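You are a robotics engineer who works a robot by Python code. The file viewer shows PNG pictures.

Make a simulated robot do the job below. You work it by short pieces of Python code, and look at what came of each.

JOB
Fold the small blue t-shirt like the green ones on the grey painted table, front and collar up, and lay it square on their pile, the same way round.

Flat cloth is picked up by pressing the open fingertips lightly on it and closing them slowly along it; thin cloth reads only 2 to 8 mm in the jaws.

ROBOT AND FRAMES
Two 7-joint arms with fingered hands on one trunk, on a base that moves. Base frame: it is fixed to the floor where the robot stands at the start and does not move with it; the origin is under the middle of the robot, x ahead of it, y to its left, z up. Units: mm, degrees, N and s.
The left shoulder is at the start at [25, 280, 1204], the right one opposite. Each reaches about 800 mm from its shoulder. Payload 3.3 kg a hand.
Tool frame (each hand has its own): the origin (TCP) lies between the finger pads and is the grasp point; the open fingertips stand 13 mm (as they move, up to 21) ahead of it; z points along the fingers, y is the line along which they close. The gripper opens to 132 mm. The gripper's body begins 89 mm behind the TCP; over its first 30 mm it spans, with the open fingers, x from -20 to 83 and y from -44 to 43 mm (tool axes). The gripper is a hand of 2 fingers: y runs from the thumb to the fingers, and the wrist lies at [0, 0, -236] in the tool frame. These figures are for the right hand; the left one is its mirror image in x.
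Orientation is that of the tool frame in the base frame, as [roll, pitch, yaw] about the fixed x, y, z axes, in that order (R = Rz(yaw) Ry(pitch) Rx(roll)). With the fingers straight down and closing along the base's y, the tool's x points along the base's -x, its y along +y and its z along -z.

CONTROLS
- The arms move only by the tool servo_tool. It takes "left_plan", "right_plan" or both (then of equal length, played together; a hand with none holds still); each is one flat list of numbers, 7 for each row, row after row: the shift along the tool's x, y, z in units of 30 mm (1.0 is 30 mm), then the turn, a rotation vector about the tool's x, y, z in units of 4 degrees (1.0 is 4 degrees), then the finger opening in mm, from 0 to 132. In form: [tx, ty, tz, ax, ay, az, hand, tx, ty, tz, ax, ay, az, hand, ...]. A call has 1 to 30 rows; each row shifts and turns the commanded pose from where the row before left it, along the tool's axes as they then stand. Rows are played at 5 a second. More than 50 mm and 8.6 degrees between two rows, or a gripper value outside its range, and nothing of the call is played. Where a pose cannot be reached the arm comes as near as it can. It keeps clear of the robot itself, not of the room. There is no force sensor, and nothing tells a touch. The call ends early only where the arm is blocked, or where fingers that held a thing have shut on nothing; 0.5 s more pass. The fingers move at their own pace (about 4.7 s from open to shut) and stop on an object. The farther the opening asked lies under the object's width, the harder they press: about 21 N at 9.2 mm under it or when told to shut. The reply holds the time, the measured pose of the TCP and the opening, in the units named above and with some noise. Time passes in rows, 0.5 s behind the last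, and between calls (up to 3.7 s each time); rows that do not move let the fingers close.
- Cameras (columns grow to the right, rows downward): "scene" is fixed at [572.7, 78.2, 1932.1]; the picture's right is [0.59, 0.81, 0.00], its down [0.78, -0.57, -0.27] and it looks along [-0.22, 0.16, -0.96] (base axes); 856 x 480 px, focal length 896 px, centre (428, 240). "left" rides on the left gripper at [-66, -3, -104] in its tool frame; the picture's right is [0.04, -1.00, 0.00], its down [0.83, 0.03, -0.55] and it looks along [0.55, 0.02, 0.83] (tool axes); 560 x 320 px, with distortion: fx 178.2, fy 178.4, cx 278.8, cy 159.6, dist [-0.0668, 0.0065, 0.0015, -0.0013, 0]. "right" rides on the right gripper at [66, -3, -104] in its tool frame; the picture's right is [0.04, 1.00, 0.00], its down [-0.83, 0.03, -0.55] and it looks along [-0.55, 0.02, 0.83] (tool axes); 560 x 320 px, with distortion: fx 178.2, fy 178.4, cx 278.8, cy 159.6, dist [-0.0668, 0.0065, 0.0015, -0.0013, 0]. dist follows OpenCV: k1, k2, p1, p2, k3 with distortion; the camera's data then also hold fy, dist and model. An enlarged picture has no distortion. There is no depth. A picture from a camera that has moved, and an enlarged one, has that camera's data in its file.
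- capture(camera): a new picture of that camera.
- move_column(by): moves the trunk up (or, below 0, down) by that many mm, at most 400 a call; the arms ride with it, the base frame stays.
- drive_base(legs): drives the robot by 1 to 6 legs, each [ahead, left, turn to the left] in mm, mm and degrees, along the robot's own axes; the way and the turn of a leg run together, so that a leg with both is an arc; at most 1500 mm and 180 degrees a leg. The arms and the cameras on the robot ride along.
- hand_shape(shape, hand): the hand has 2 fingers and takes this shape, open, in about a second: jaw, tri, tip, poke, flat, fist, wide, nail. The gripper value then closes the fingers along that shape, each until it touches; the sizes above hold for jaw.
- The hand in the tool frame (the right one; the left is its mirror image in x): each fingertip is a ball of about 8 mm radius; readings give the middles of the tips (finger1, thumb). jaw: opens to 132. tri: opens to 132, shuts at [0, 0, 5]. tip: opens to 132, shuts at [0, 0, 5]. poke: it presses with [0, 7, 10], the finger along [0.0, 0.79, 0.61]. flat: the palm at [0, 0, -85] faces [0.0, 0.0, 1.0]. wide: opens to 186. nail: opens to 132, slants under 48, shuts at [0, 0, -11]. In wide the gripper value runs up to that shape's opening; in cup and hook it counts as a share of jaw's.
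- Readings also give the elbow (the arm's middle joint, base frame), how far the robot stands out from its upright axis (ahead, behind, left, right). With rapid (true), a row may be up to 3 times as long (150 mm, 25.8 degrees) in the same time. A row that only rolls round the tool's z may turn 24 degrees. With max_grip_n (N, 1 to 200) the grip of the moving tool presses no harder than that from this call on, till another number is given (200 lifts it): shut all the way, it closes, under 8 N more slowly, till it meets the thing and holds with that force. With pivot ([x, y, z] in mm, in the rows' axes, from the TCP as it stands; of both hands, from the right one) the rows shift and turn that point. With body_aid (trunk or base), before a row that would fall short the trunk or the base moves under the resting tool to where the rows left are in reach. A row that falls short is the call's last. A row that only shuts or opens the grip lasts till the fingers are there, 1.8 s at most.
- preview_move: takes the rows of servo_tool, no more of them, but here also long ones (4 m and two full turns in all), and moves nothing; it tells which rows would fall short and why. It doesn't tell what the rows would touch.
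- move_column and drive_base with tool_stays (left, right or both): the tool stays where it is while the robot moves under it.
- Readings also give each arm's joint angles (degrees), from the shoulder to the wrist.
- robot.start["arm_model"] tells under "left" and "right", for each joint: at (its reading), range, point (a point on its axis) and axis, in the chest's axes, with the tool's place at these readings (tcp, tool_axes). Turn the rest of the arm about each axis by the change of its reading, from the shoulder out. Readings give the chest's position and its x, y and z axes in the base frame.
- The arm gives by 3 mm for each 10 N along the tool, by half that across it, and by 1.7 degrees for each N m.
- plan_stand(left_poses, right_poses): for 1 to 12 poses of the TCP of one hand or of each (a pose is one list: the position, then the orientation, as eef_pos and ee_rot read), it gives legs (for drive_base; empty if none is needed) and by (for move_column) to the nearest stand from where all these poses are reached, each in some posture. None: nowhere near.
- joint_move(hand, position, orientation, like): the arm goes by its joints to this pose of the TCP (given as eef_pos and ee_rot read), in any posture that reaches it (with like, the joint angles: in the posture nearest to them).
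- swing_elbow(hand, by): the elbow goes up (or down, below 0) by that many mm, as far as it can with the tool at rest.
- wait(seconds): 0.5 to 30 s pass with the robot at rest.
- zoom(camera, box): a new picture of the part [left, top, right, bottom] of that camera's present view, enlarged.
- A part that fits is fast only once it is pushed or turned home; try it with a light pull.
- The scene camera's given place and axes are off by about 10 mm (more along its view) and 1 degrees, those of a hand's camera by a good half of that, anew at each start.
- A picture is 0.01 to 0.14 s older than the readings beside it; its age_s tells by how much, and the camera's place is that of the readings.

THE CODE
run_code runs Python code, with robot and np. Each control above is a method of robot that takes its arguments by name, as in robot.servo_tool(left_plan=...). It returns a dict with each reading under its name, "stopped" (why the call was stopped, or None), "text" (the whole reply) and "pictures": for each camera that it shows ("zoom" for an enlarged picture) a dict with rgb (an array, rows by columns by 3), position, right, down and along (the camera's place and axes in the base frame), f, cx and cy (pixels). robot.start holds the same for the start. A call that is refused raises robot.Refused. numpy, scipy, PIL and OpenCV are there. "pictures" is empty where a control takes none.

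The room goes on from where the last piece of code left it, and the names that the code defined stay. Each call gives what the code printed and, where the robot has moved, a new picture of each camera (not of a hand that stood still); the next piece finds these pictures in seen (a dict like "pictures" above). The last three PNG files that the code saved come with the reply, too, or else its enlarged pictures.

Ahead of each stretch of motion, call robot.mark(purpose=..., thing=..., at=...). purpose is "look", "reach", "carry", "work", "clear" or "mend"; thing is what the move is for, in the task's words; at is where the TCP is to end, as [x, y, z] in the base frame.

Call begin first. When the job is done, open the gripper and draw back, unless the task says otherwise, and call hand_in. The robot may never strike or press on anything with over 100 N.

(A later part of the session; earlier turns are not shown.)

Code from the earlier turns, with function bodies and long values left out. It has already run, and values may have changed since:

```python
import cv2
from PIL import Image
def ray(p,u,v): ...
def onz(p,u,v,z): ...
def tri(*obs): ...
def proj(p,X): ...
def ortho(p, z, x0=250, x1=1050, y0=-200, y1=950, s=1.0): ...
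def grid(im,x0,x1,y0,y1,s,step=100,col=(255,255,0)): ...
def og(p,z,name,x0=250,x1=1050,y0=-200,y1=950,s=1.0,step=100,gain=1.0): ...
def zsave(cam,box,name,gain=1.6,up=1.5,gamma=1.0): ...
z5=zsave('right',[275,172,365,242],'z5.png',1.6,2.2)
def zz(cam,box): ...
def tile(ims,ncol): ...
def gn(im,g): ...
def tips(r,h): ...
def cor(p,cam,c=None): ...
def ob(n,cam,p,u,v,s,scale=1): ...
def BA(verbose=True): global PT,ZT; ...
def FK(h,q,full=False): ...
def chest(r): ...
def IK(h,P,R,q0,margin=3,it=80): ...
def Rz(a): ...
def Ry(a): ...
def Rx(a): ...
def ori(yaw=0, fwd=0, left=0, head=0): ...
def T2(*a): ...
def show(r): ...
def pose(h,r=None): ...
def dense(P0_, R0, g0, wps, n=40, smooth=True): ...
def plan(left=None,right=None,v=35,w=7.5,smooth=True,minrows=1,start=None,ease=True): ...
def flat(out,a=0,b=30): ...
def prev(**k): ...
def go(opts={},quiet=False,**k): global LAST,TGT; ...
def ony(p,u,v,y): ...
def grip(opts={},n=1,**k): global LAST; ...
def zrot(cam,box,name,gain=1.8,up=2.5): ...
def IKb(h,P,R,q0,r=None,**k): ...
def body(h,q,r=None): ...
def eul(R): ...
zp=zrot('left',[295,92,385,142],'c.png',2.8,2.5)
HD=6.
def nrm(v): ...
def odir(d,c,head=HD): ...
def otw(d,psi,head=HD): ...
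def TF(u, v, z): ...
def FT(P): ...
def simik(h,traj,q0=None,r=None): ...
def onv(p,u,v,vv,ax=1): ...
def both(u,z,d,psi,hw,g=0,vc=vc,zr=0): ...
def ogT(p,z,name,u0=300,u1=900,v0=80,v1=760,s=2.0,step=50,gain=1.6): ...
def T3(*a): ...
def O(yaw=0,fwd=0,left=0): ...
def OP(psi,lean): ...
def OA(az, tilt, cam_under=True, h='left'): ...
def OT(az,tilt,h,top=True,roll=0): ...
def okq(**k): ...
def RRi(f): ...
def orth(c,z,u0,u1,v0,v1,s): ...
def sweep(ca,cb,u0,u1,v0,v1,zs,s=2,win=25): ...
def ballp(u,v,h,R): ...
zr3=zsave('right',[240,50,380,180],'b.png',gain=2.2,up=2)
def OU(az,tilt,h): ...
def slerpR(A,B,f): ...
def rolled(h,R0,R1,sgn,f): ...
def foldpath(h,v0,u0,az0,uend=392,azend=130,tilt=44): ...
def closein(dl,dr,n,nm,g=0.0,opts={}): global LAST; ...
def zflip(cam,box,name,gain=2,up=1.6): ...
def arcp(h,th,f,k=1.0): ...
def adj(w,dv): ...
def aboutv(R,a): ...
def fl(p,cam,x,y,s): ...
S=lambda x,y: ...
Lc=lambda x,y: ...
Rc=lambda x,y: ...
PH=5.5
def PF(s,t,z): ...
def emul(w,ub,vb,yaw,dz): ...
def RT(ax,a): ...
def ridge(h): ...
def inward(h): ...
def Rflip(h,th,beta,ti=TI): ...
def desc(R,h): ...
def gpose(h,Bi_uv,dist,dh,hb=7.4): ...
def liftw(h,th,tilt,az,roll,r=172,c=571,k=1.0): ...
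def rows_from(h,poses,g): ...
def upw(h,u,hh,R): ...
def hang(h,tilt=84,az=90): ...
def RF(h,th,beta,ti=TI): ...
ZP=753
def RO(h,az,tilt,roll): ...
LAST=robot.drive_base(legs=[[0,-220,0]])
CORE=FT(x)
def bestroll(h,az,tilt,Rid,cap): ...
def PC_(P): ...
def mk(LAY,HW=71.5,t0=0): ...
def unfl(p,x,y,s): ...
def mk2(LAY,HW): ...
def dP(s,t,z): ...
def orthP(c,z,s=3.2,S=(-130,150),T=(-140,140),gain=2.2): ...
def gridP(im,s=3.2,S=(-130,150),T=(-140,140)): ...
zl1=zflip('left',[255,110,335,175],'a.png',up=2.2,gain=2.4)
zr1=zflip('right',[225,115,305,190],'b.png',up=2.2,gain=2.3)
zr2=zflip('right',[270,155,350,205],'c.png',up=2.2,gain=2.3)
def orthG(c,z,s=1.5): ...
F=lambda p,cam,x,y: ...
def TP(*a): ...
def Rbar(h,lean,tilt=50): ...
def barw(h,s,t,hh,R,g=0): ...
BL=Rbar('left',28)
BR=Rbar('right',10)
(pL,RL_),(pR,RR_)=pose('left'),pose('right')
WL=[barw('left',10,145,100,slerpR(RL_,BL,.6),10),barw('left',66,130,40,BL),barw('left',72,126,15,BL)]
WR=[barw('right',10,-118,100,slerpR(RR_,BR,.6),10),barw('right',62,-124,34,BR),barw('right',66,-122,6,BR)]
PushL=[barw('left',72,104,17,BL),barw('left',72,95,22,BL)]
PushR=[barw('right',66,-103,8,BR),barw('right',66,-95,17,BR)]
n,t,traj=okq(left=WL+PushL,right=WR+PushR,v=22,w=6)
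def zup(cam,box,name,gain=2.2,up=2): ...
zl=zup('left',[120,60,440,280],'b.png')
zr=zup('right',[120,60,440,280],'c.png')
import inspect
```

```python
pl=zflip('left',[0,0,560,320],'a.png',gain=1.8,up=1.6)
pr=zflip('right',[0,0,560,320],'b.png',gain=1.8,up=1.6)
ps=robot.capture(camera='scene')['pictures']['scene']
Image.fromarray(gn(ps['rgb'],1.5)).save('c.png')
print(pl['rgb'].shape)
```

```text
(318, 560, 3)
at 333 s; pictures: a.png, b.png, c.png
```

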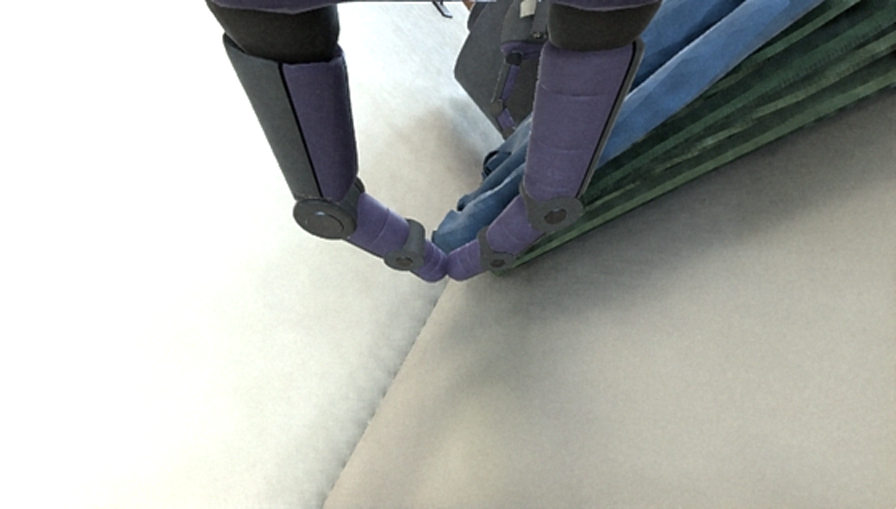

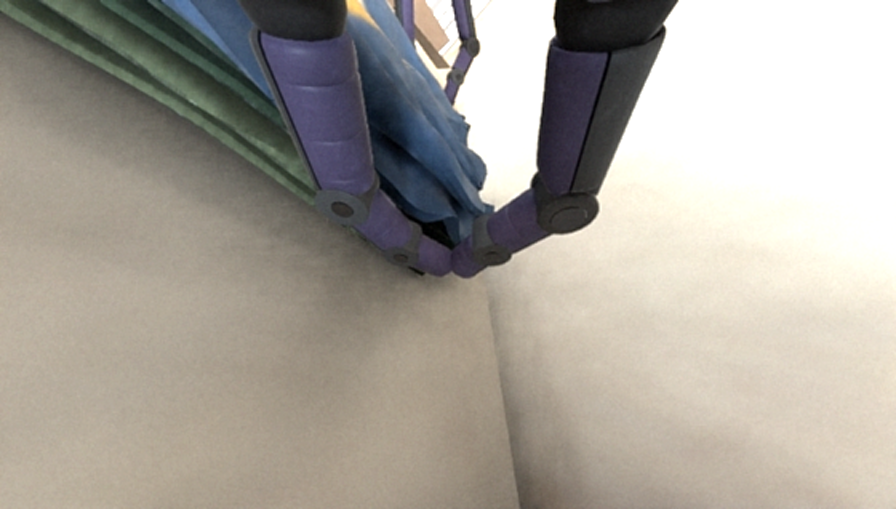

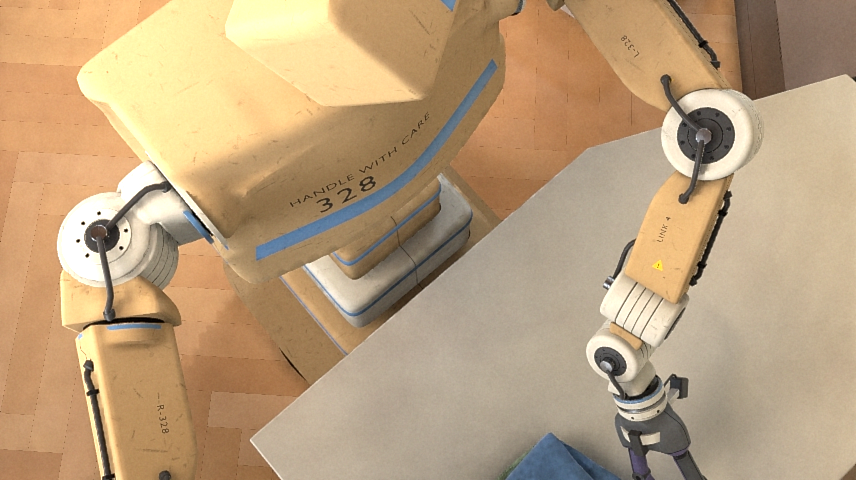

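```python
PushL=[barw('left',72,104,17,BL),barw('left',72,95,22,BL)]
PushR=[barw('right',66,-103,8,BR),barw('right',66,-95,17,BR)]
n,t,tr=okq(left=PushL,right=PushR,v=8);print(n,t)
assert 'every row' in t
robot.mark(purpose='work',thing='side edges of the blue t-shirt',at=[float(x) for x in PushL[-1][0]])
go(left=PushL,right=PushR,v=8)
for h in ('left','right'): print(h,[np.round(PC_(t),1) for t in tips(LAST,h)])
pl=zflip('left',[140,0,480,220],'a.png',gain=1.8,up=1.6)
pr=zflip('right',[100,0,440,220],'b.png',gain=1.8,up=1.6)
pl=zflip('left',[80,100,420,320],'a.png',gain=1.8,up=1.6)
pr=zflip('right',[140,100,480,320],'b.png',gain=1.8,up=1.6)
```

```text
6 every row is in reach
t 334.8 stopped None
left [758.2, 275.2, 783.4] [-130.2, -27.9, -78.2] w 0.0 q [91.3, -5.7, -123.2, 66.1, -27.6, -36.4, -3.1] el [436.0, 480.0, 1077.0]
right [791.1, 81.5, 779.3] [-129.9, 10.1, -78.5] w 0.0 q [93.2, 30.2, -121.6, 84.6, -16.5, -29.1, -46.1] el [479.0, -152.0, 1087.0]
base [140.5, 220.7, 5.8] chest [159.8, 221.6, 1102.8]
left err [0.3 0.5 0.2] 0.3
right err [0.  0.1 0.1] 0.1
left [array([74.3, 97.5, 25.5]), array([ 80.6, 100.7,  32.3])]
right [array([ 68.4, -95.5,  19.7]), array([ 74. , -97. ,  27.8])]
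at 335 s; pictures: scene, right, left, a.png, b.png
```

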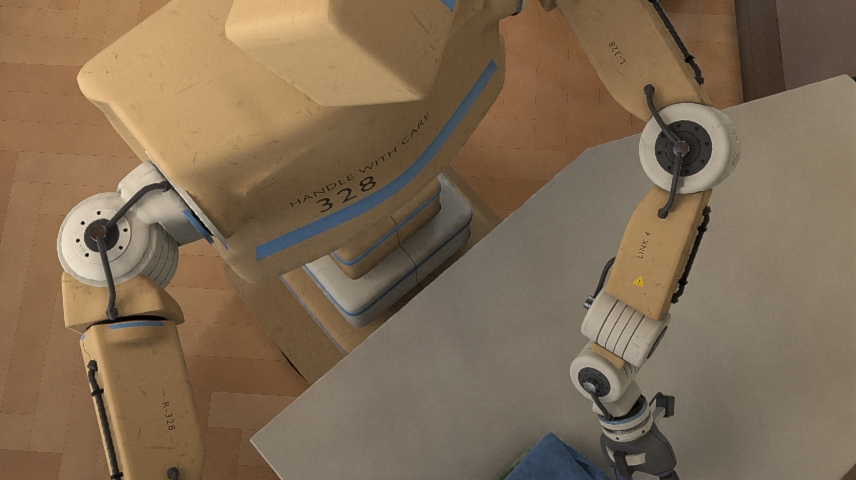

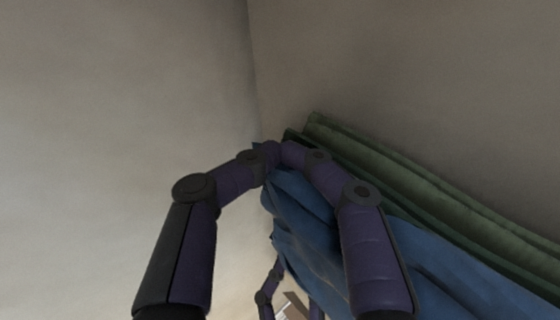

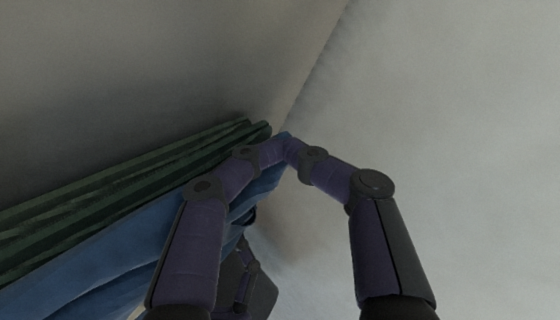

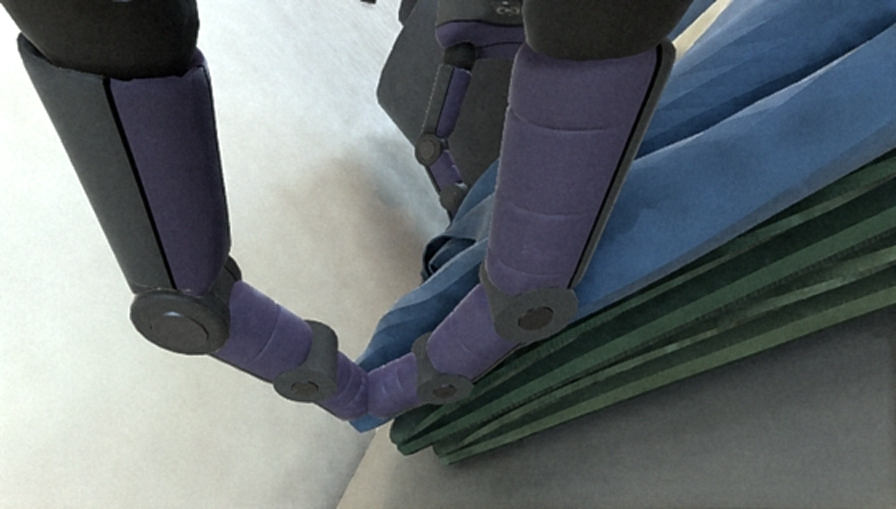

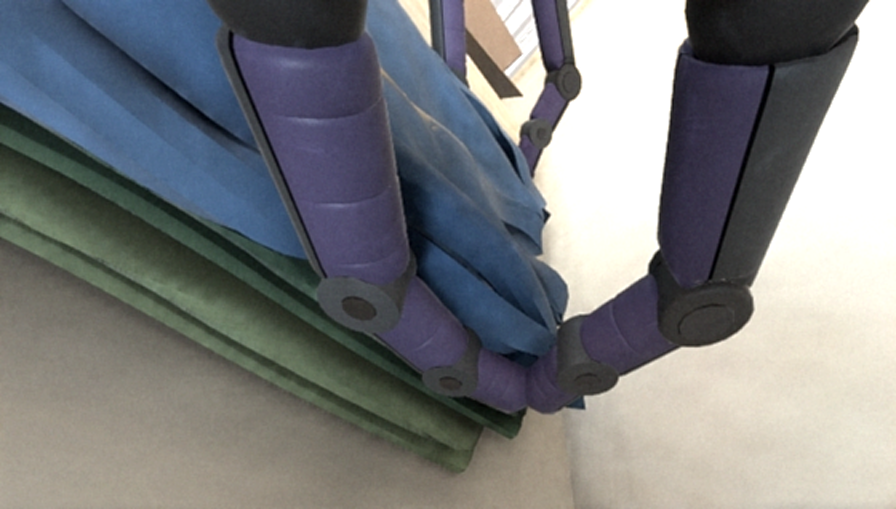

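```python
OffL=[barw('left',68,116,28,BL),barw('left',40,135,80,BL,20),(PF(-75,160,915),OU(-42,16,'left'),60)]
OffR=[barw('right',62,-112,24,BR),barw('right',30,-115,80,BR,20),(PF(-75,-100,920),OU(36,10,'right'),60)]
n,t,tr=okq(left=OffL,right=OffR,v=25);print(n,t)
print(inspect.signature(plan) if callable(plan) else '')
# clearance from the rolled mat
Ps,Rs=tr['right'][0],tr['right'][1]
for P,R in zip(Ps,Rs):
    R=R if isinstance(R,np.ndarray) else R.as_matrix()
    cam=P+R@np.array([66,-3,-104.]);wr=P+R@np.array([0,0,-236.])
    print(np.round(PC_(P)),round(np.linalg.norm((cam-np.array(CORE))[:2])) if len(CORE)==3 else round(np.linalg.norm(cam[:2]-np.array(CORE)[:2])),round(np.linalg.norm(wr[:2]-np.array(CORE)[:2])))
print(CORE)
```

```text
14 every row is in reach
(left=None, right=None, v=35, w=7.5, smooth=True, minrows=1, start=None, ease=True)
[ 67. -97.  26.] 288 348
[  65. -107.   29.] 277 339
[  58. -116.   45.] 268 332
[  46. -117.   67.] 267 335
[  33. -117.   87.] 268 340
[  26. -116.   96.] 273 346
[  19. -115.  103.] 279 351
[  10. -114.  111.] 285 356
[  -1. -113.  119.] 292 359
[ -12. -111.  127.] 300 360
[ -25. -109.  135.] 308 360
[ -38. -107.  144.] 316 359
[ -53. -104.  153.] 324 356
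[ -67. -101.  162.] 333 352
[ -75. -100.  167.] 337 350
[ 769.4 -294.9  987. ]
at 335 s; pictures: scene
```

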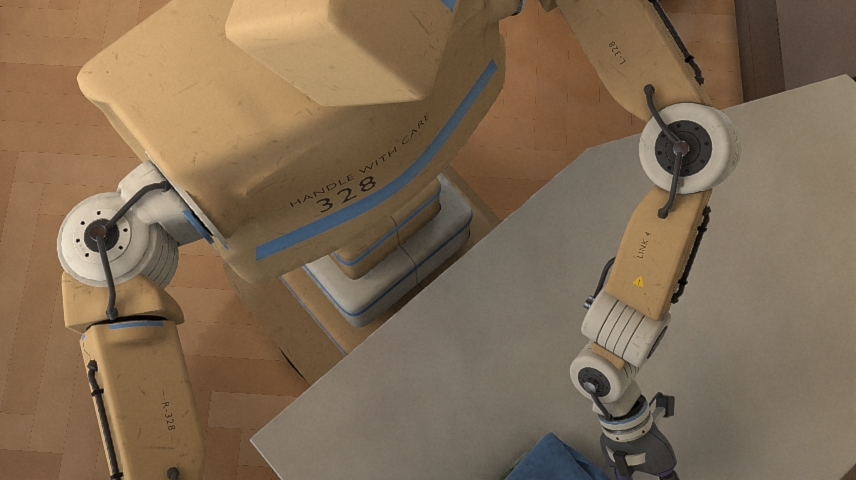

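```python
CB=TF(*CORE)
ds=[]
for P,R in zip(Ps,Rs):
    R=R if isinstance(R,np.ndarray) else R.as_matrix()
    cam=P+R@np.array([66,-3,-104.]);wr=P+R@np.array([0,0,-236.])
    ds.append((round(np.linalg.norm((cam-CB)[:2])),round(cam[2]),round(np.linalg.norm((wr-CB)[:2]))))
print(ds)
assert min(d[0] for d in ds)>=170 and min(d[2] for d in ds)>=230
robot.mark(purpose='clear',thing='blue t-shirt on the pile',at=[float(x) for x in OffL[-1][0]])
go(left=OffL,right=OffR,v=25)
pl=zz('left',[0,0,560,320]);pr=zz('right',[0,0,560,320])
Image.fromarray(gridP(orthP(cor(pl,'left'),ZP+22))).save('a.png')
Image.fromarray(gridP(orthP(cor(pr,'right'),ZP+22))).save('b.png')
```

```text
[(214, 836, 292), (203, 838, 284), (195, 855, 279), (197, 876, 284), (201, 897, 292), (208, 908, 297), (215, 918, 301), (224, 930, 303), (233, 941, 305), (242, 953, 305), (252, 966, 305), (263, 978, 303), (273, 991, 299), (283, 1004, 295), (289, 1011, 293)]
t 338.7 stopped None
left [600.8, 305.3, 915.7] [-179.8, -16.0, -36.2] w 59.2 q [116.2, 4.4, -99.7, 82.1, -72.0, 13.6, 38.9] el [416.0, 526.0, 1212.0]
right [651.2, 50.0, 919.8] [180.0, 10.2, -138.1] w 60.0 q [122.6, 25.6, -112.9, 85.4, -72.6, 22.6, 24.5] el [457.0, -131.0, 1227.0]
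base [140.5, 220.7, 5.8] chest [159.4, 221.9, 1102.8]
left err [0.3 0.8 0.7] 0.2
right err [-1.1  0.3 -0.2] 0.2
at 339 s; pictures: scene, right, left, a.png, b.png
```

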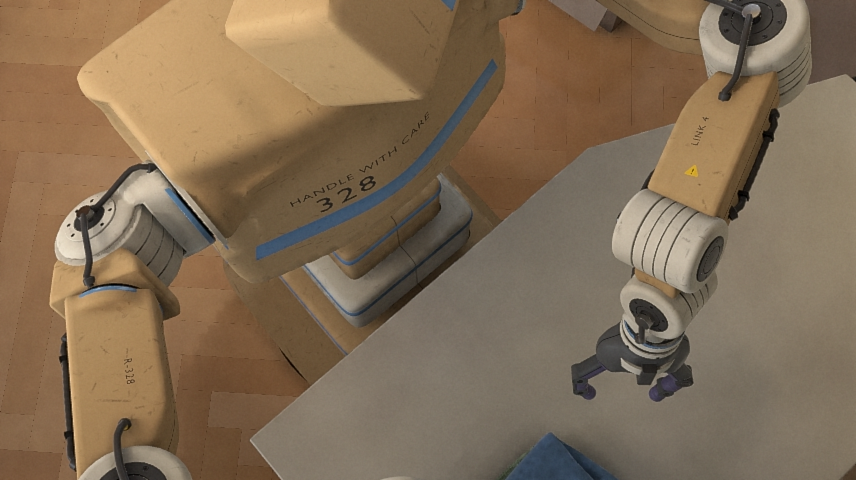

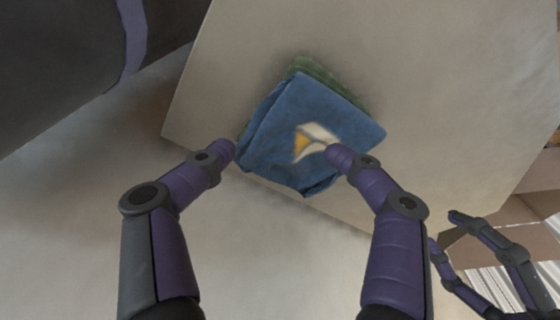

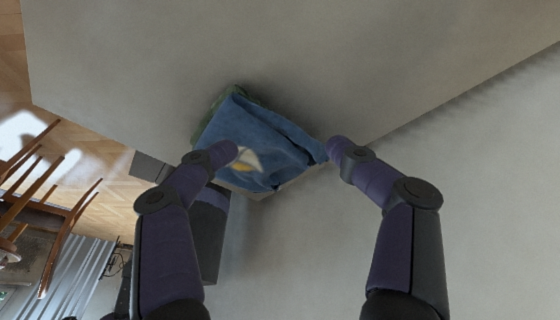

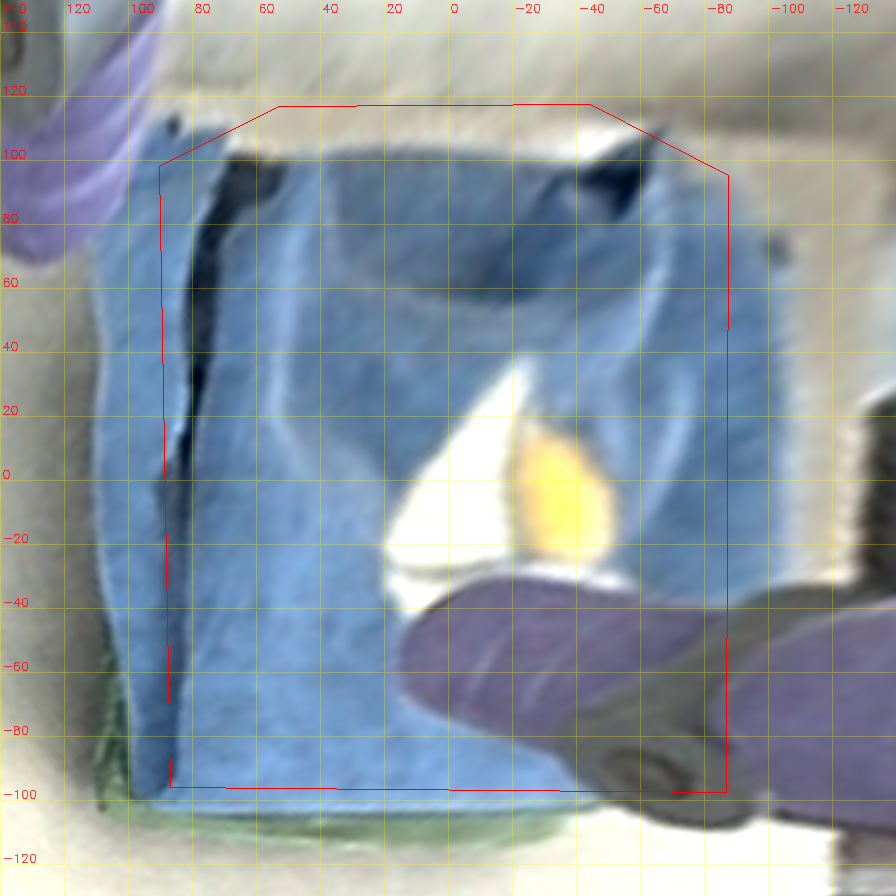

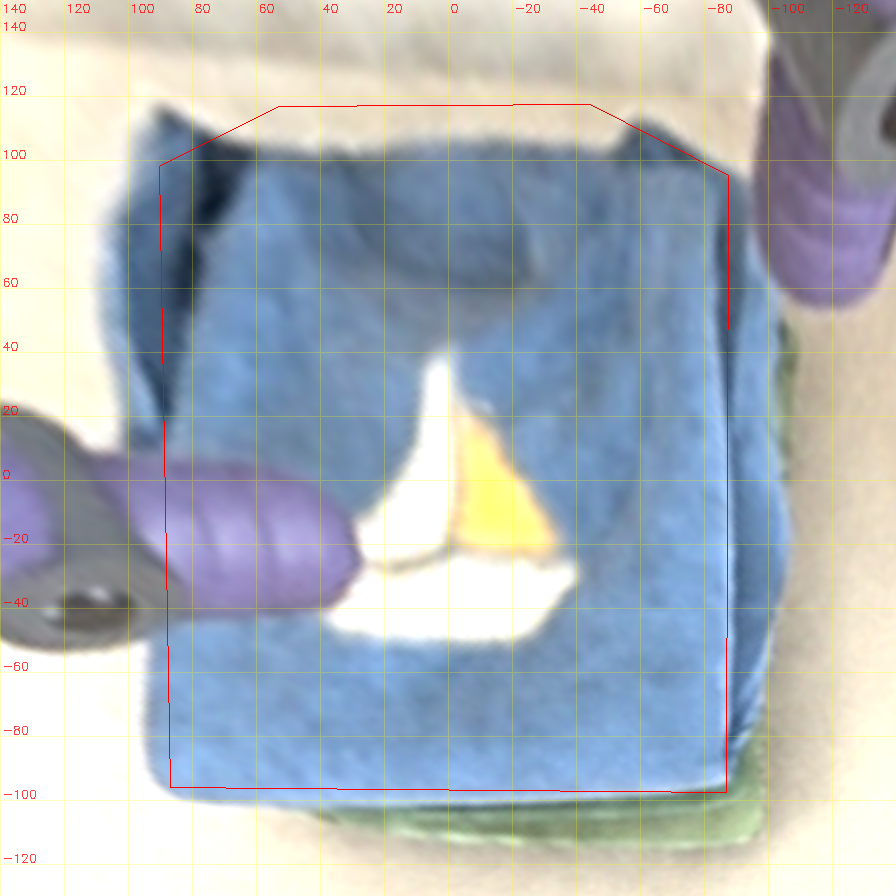

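```python
pl=zflip('left',[180,70,350,210],'a.png',gain=2.0,up=2.2)
pr=zflip('right',[220,50,400,205],'b.png',gain=2.0,up=2.2)
print(pl['rgb'].shape,pr['rgb'].shape)
```

```text
(318, 560, 3) (318, 560, 3)
at 339 s; pictures: a.png, b.png
```

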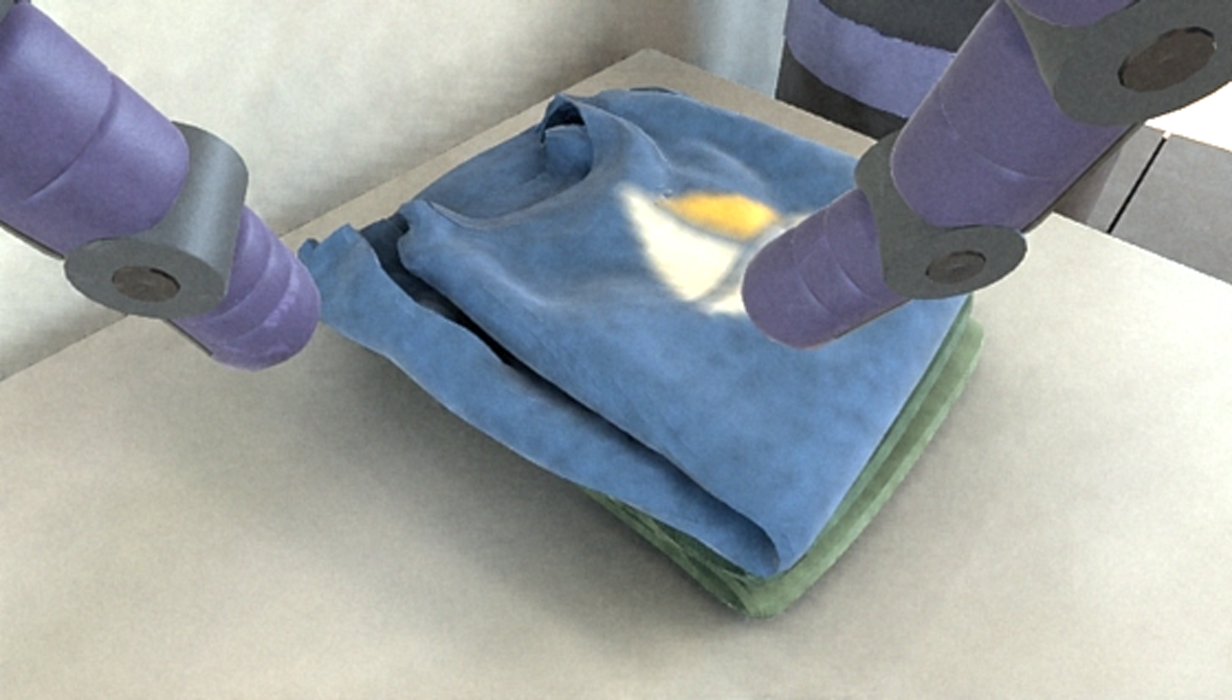

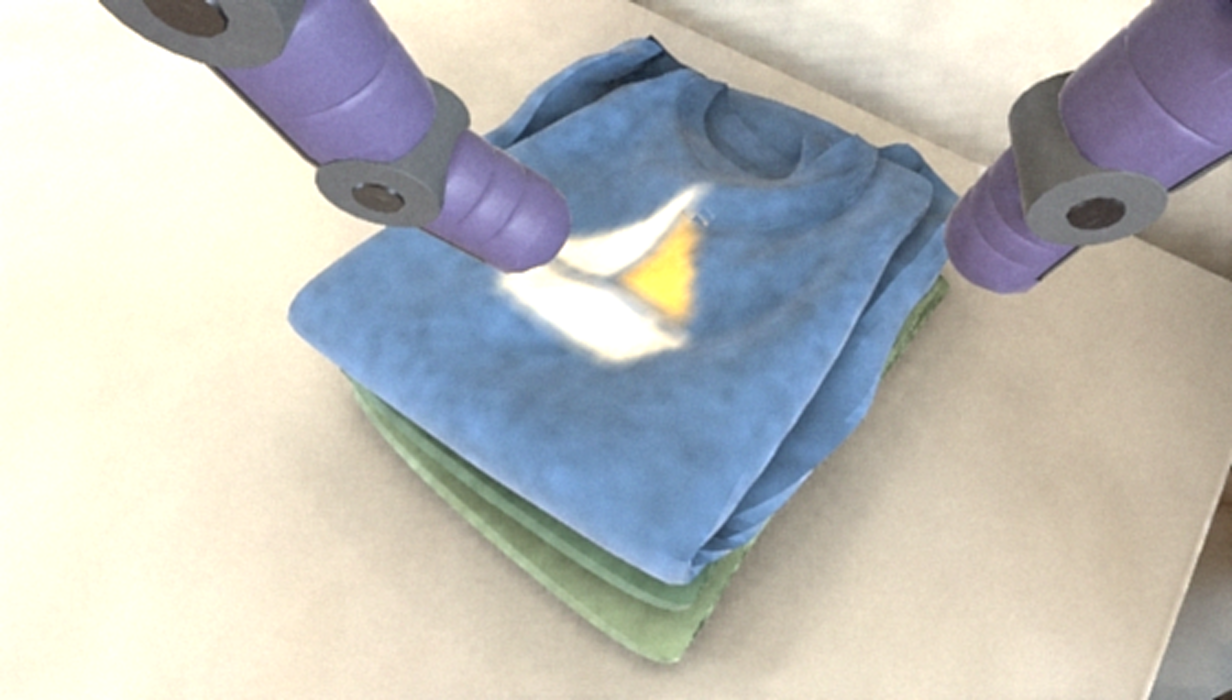

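```python
ql=zflip('left',[262,128,337,178],'a.png',gain=2.2,up=2.2)
qr=zflip('right',[285,160,345,205],'b.png',gain=2.2,up=2.2)
import os,glob
print(os.getcwd(),sorted(glob.glob('*'))[:80])
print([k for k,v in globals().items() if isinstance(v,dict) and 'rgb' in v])
print(PC_(ql['position']),PC_(qr['position']))
```

```text
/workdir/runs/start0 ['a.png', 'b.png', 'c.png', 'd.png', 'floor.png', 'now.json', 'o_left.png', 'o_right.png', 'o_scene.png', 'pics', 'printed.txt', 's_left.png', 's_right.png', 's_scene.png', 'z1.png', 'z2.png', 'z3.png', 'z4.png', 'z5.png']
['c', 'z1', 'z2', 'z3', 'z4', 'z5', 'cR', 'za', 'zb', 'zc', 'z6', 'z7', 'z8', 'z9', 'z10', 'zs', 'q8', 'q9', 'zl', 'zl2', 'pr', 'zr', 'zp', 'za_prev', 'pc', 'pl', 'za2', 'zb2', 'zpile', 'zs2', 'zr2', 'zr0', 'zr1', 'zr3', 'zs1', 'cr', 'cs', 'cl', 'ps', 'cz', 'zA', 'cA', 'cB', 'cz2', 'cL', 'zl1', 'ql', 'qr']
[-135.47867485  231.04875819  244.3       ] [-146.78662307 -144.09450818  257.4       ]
at 339 s; pictures: a.png, b.png
```

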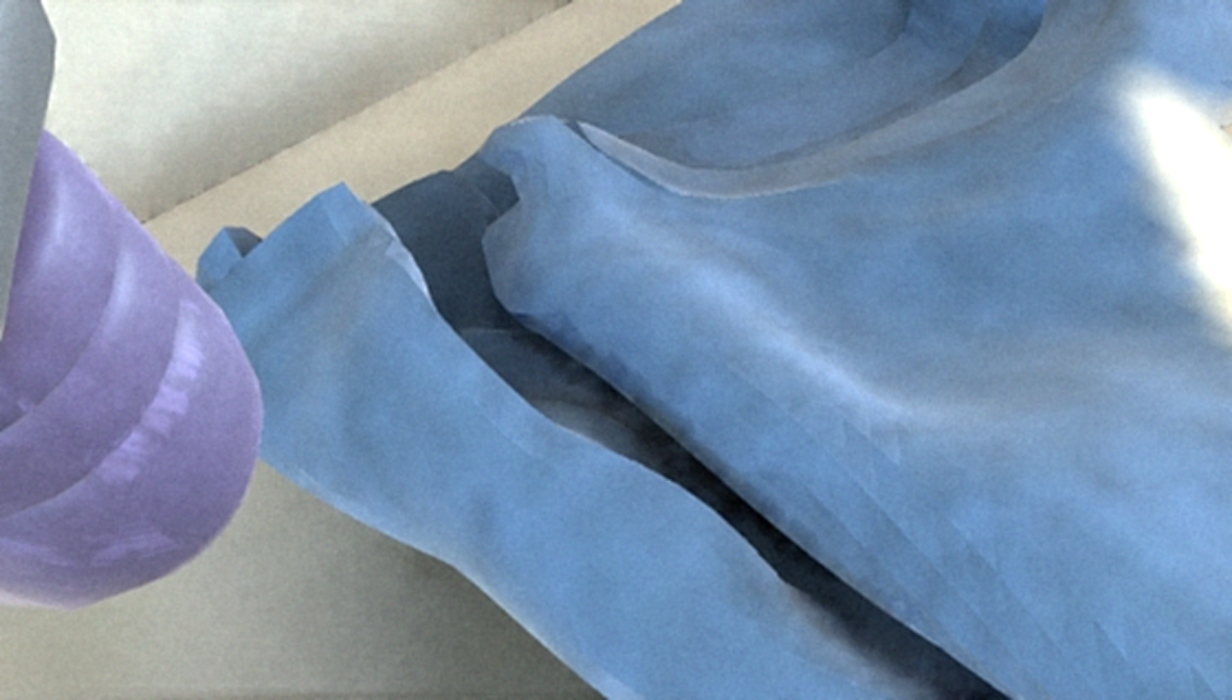

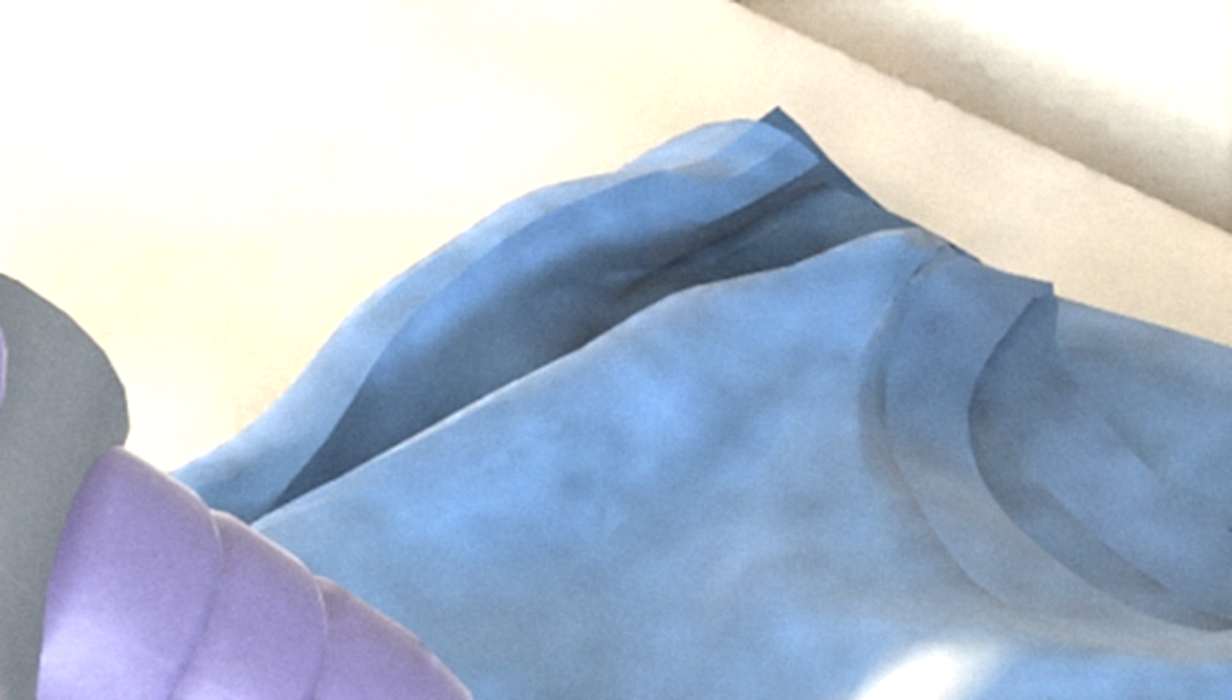

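```python
names=['z1','z2','z3','z4','z5','za','zb','zc','z6','z7','z8','z9','z10','zs','q8','q9','zl','zl2','zr','zp','za_prev','pc','za2','zb2','zpile','zs2','zr2','zr0','zr1','zr3','zs1','cs','cz','zA','cz2','zl1']
tiles=[]
for n_ in names:
    im=cv2.resize(gn(globals()[n_]['rgb'],1.5),(300,170));im=np.ascontiguousarray(im)
    cv2.putText(im,n_,(3,16),0,.6,(255,0,0),2);tiles.append(im)
rows=[np.hstack(tiles[i:i+6]) for i in range(0,36,6)]
Image.fromarray(np.vstack(rows)).save('a.png')
```

```text
at 339 s; pictures: a.png
```

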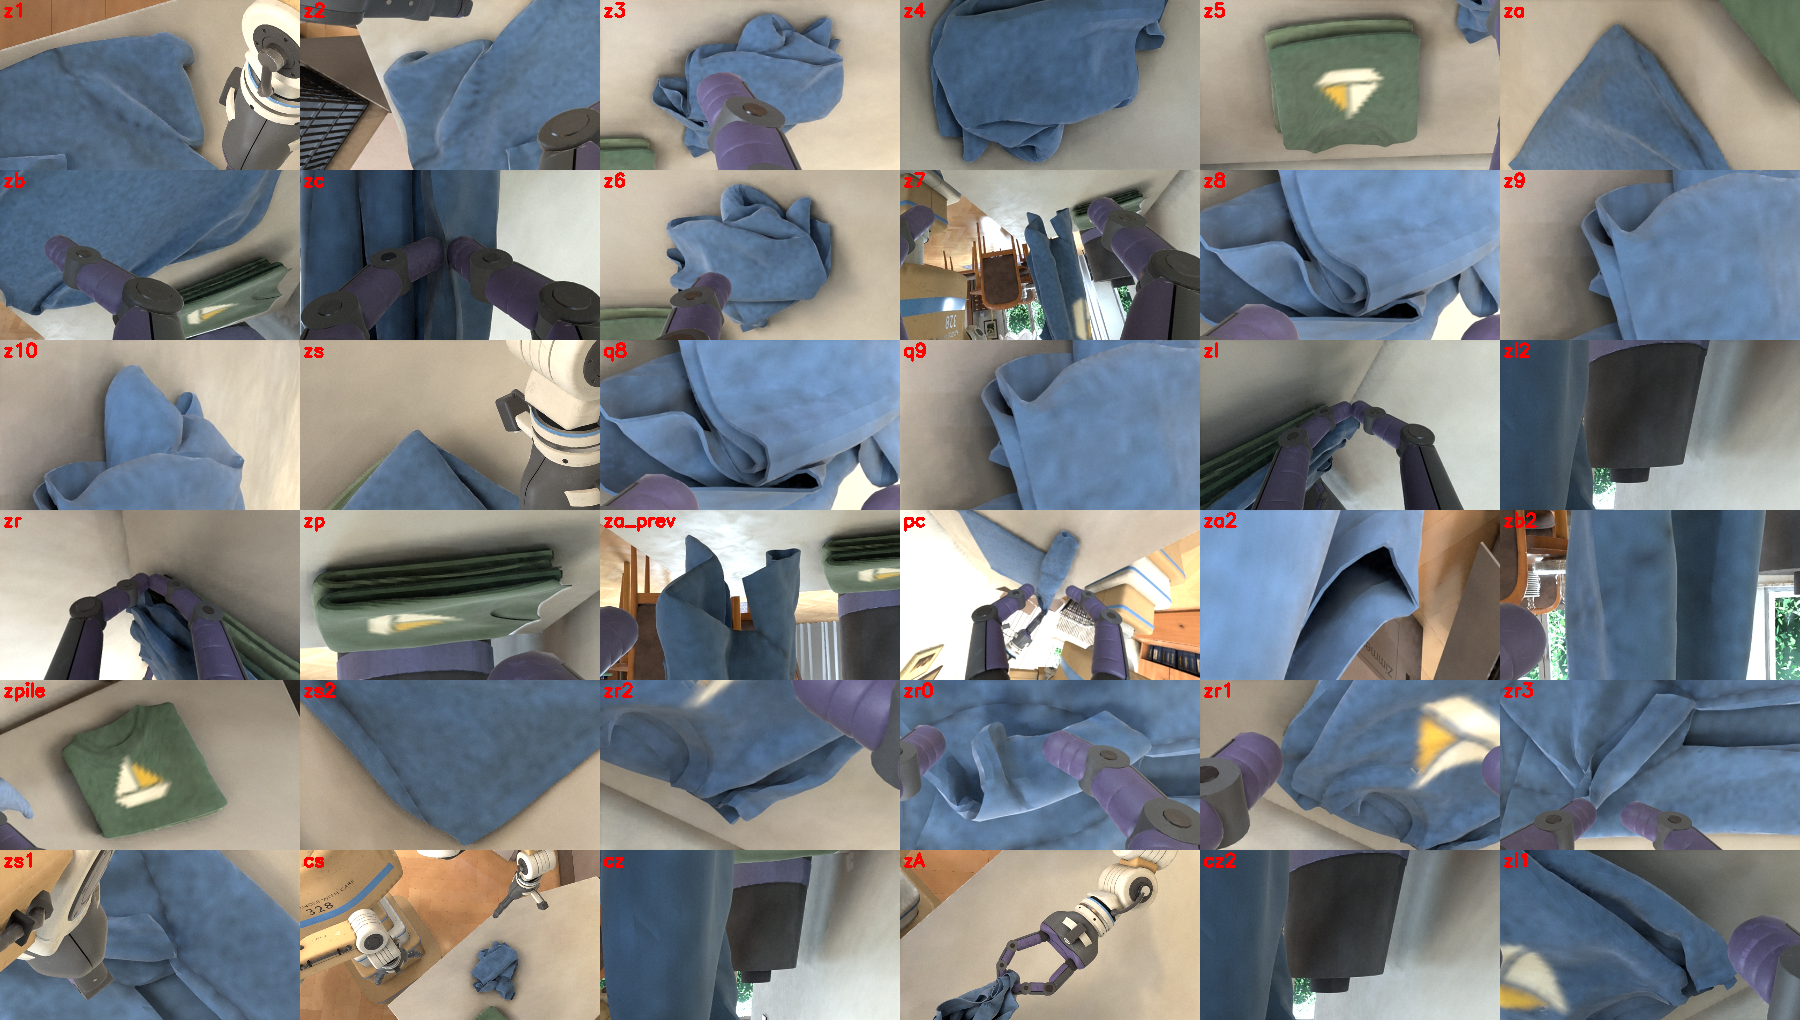

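```python
def big(p,flip=True,g=2.0,up=1.6):
    im=cv2.resize(gn(p['rgb'],g),None,fx=up,fy=up,interpolation=cv2.INTER_CUBIC)
    return np.ascontiguousarray(im[::-1,::-1] if flip else im)
Image.fromarray(np.vstack([np.hstack([big(zl1),big(zr1)]),np.hstack([big(zr2),big(zr3,False)])])).save('a.png')
qr2=zflip('right',[228,95,300,175],'b.png',gain=2.0,up=2.2)
Image.fromarray(np.vstack([big(zp,True,2.2,2.0),big(z5,True,1.6,2.0)])).save('c.png')
```

```text
at 339 s; pictures: a.png, b.png, c.png
```

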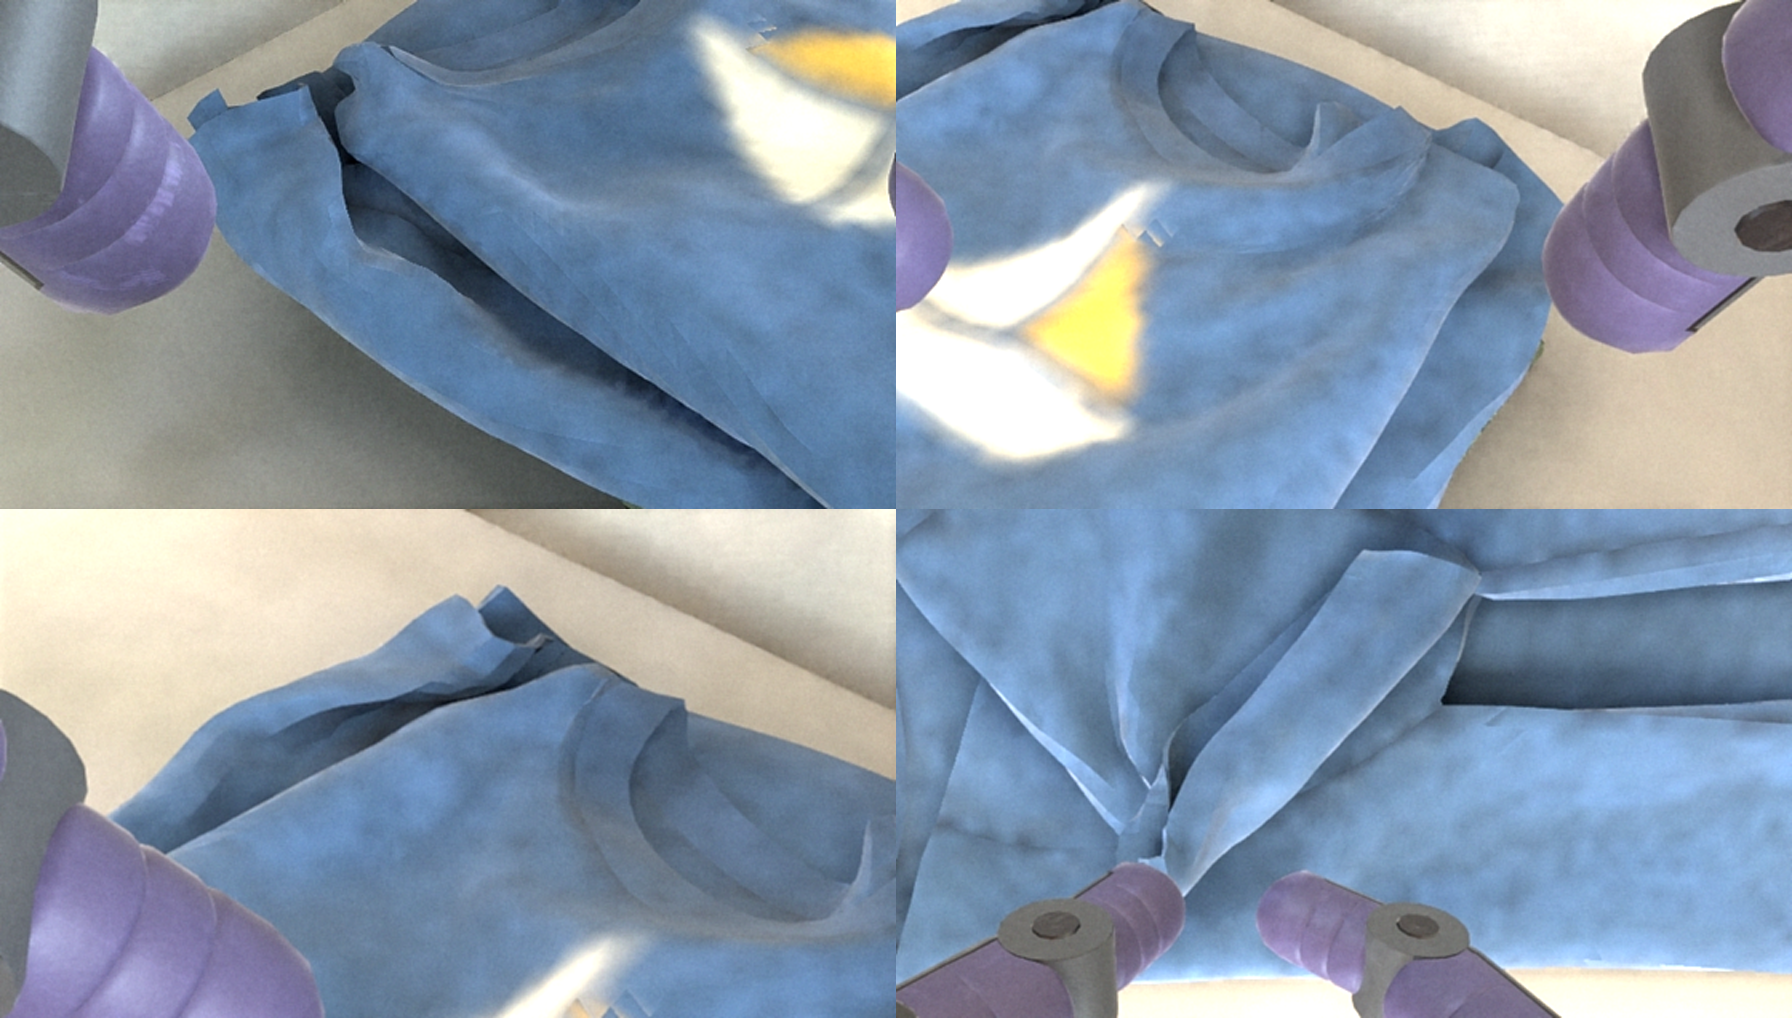

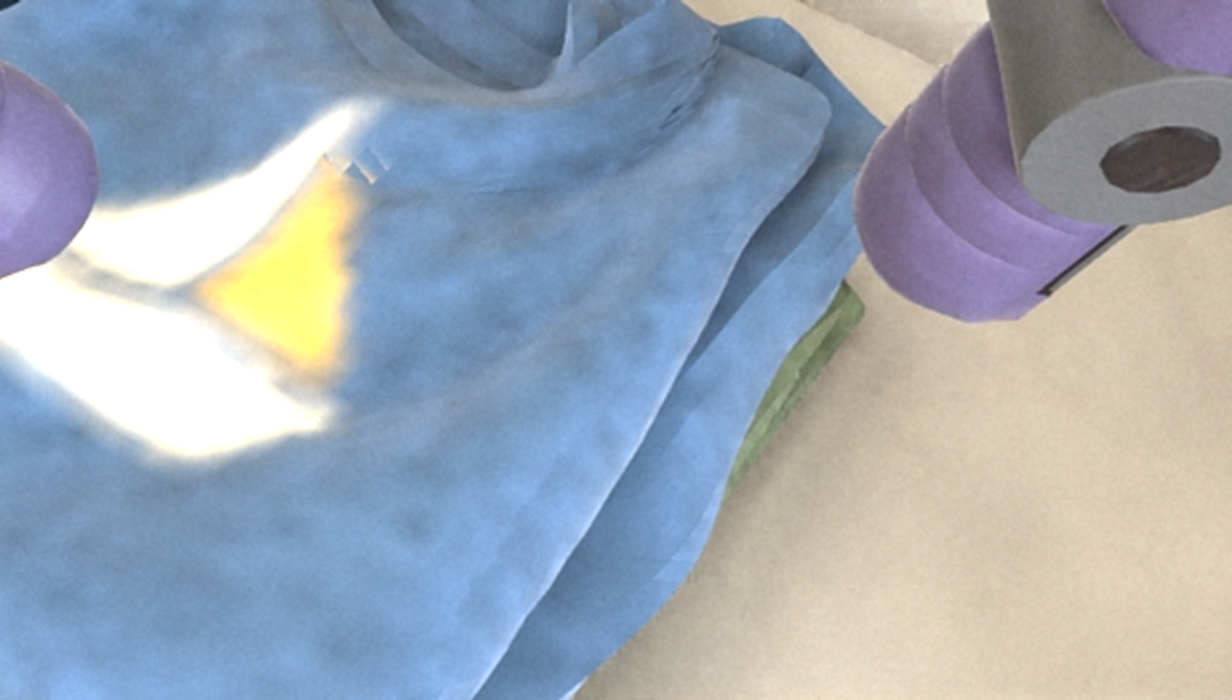

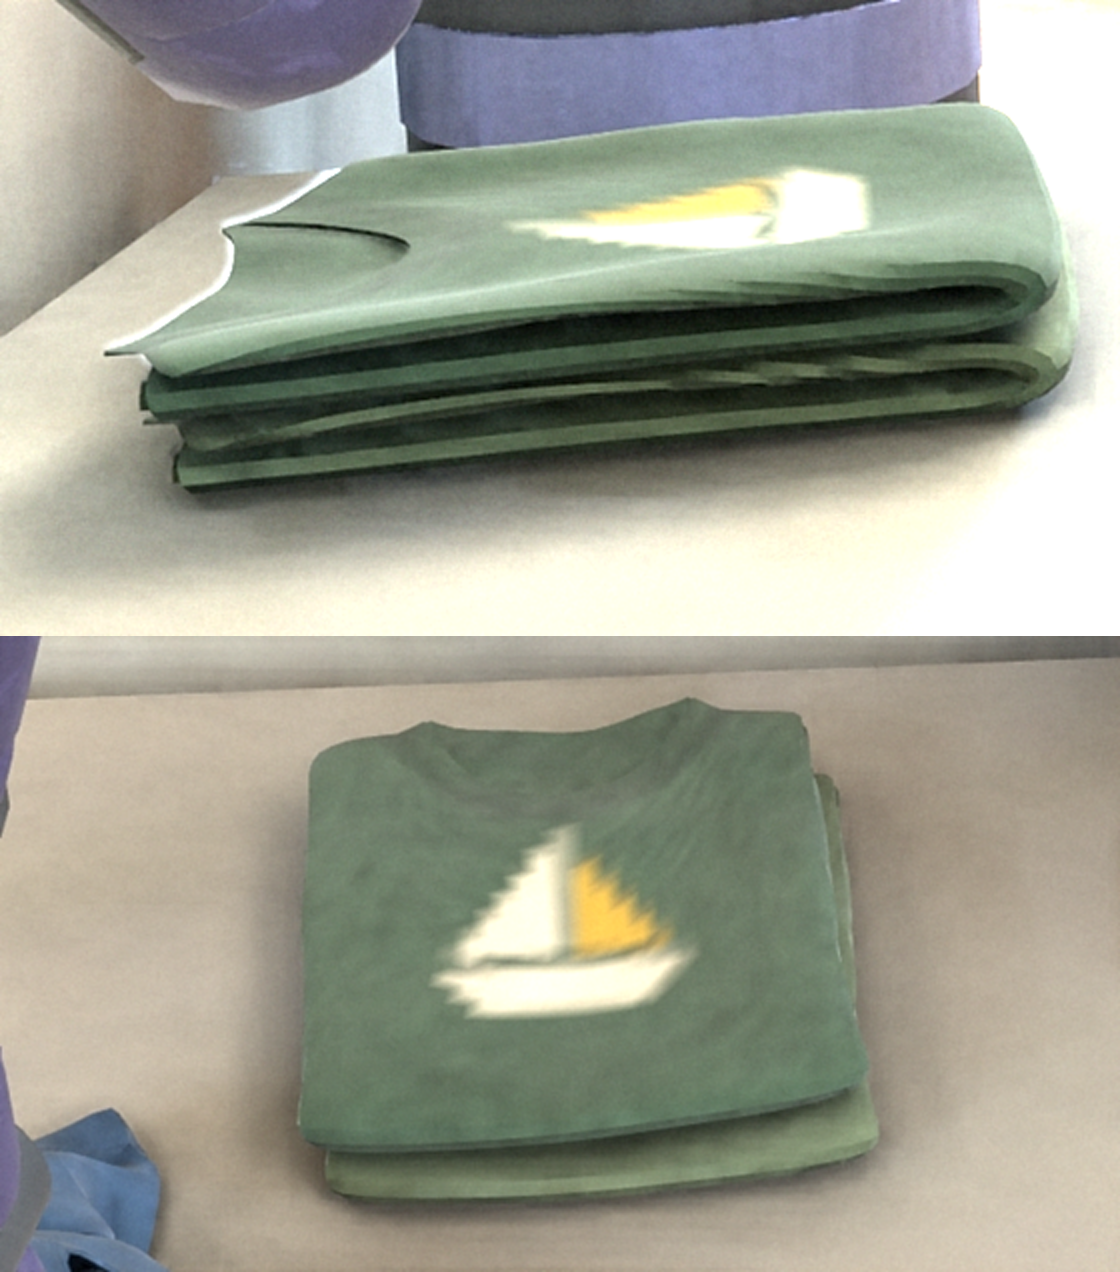

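```python
print('neck seam',TP(F(ql,'left',560,118),F(qr,'right',950,250)))
print('hem outer',TP(F(ql,'left',240,230),F(qr,'right',778,107)))
print('hem inner',TP(F(ql,'left',345,183),F(qr,'right',820,160)))
print('collar tip',TP(F(ql,'left',585,125),F(qr,'right',1052,285)))
def ray_at(f,hs):
    return [np.round(PC_(onz(*f,ZP+h_)),0) for h_ in hs]
```

```text
neck seam (array([92., 43., 31.]), array([1.7, 1.7]))
hem outer (array([110.,  87.,  28.]), array([1.3, 1.3]))
hem inner (array([103.,  73.,  30.]), array([0.1, 0.1]))
collar tip (array([100.,  34.,  22.]), array([3.6, 3.6]))
at 339 s; pictures: none, as the robot has not moved
```

```python
def poly(pts,n=12):
    pts=np.array(pts,float);return np.vstack([np.linspace(pts[i],pts[i+1],n,endpoint=False) for i in range(len(pts)-1)]+[pts[-1:]])
def match(pA,camA,A,pB,camB,B):
    B=poly(B)
    for a in A:
        best=None
        for b in B:
            x,e=T2(F(pA,camA,*a),F(pB,camB,*b))
            if best is None or np.max(e)<best[1]: best=(PC_(x),np.max(e),b)
        print(a,np.round(best[0]),round(float(best[1]),1),np.round(best[2]))
print('top half left edge')
match(ql,'left',[(490,235),(500,300),(540,330),(640,400),(760,500),(900,620)],qr,'right',[(950,250),(890,230),(800,262),(670,295),(580,350),(400,445),(250,525)])
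print('roll inner crest')
match(ql,'left',[(345,183),(400,240),(440,315),(545,415),(680,485),(780,580)],qr,'right',[(820,160),(700,180),(640,175),(520,215),(400,320),(330,440),(280,505)])
print('roll outer')
match(ql,'left',[(200,270),(262,460),(450,560),(600,695)],qr,'right',[(778,107),(720,122),(630,165),(530,190),(440,250),(340,330),(260,420),(175,470)])
print('slot line')
match(ql,'left',[(440,172),(470,330),(530,335),(580,405)],qr,'right',[(900,220),(830,180),(760,205),(660,265),(610,300),(570,345)])
```

```text
top half left edge
(490, 235) [82. 66. 27.] 0.1 [768. 270.]
(500, 300) [72. 73. 26.] 0.2 [681. 292.]
(540, 330) [63. 75. 26.] 0.0 [625. 322.]
(640, 400) [42. 77. 28.] 0.1 [505. 390.]
(760, 500) [17. 81. 29.] 0.1 [338. 478.]
(900, 620) [-1. 82. 28.] 5.5 [250. 525.]
roll inner crest
(345, 183) [103.  73.  30.] 0.1 [820. 160.]
(400, 240) [80. 81. 37.] 0.0 [665. 177.]
(440, 315) [64. 89. 38.] 0.2 [540. 208.]
(545, 415) [43. 91. 35.] 0.2 [420. 302.]
(680, 485) [25. 87. 32.] 0.3 [348. 410.]
(780, 580) [10. 86. 26.] 1.2 [280. 505.]
roll outer
(200, 270) [109.  95.  25.] 0.0 [730. 120.]
(262, 460) [ 75. 111.  22.] 0.2 [492. 215.]
(450, 560) [ 43. 108.  24.] 0.1 [340. 330.]
(600, 695) [ 17. 109.  19.] 0.1 [196. 458.]
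slot line
(440, 172) [90. 67. 34.] 0.0 [795. 192.]
(470, 330) [71. 80. 26.] 0.1 [635. 282.]
(530, 335) [61. 78. 28.] 0.1 [600. 311.]
(580, 405) [54. 79. 24.] 2.6 [570. 345.]
at 339 s; pictures: none, as the robot has not moved
```

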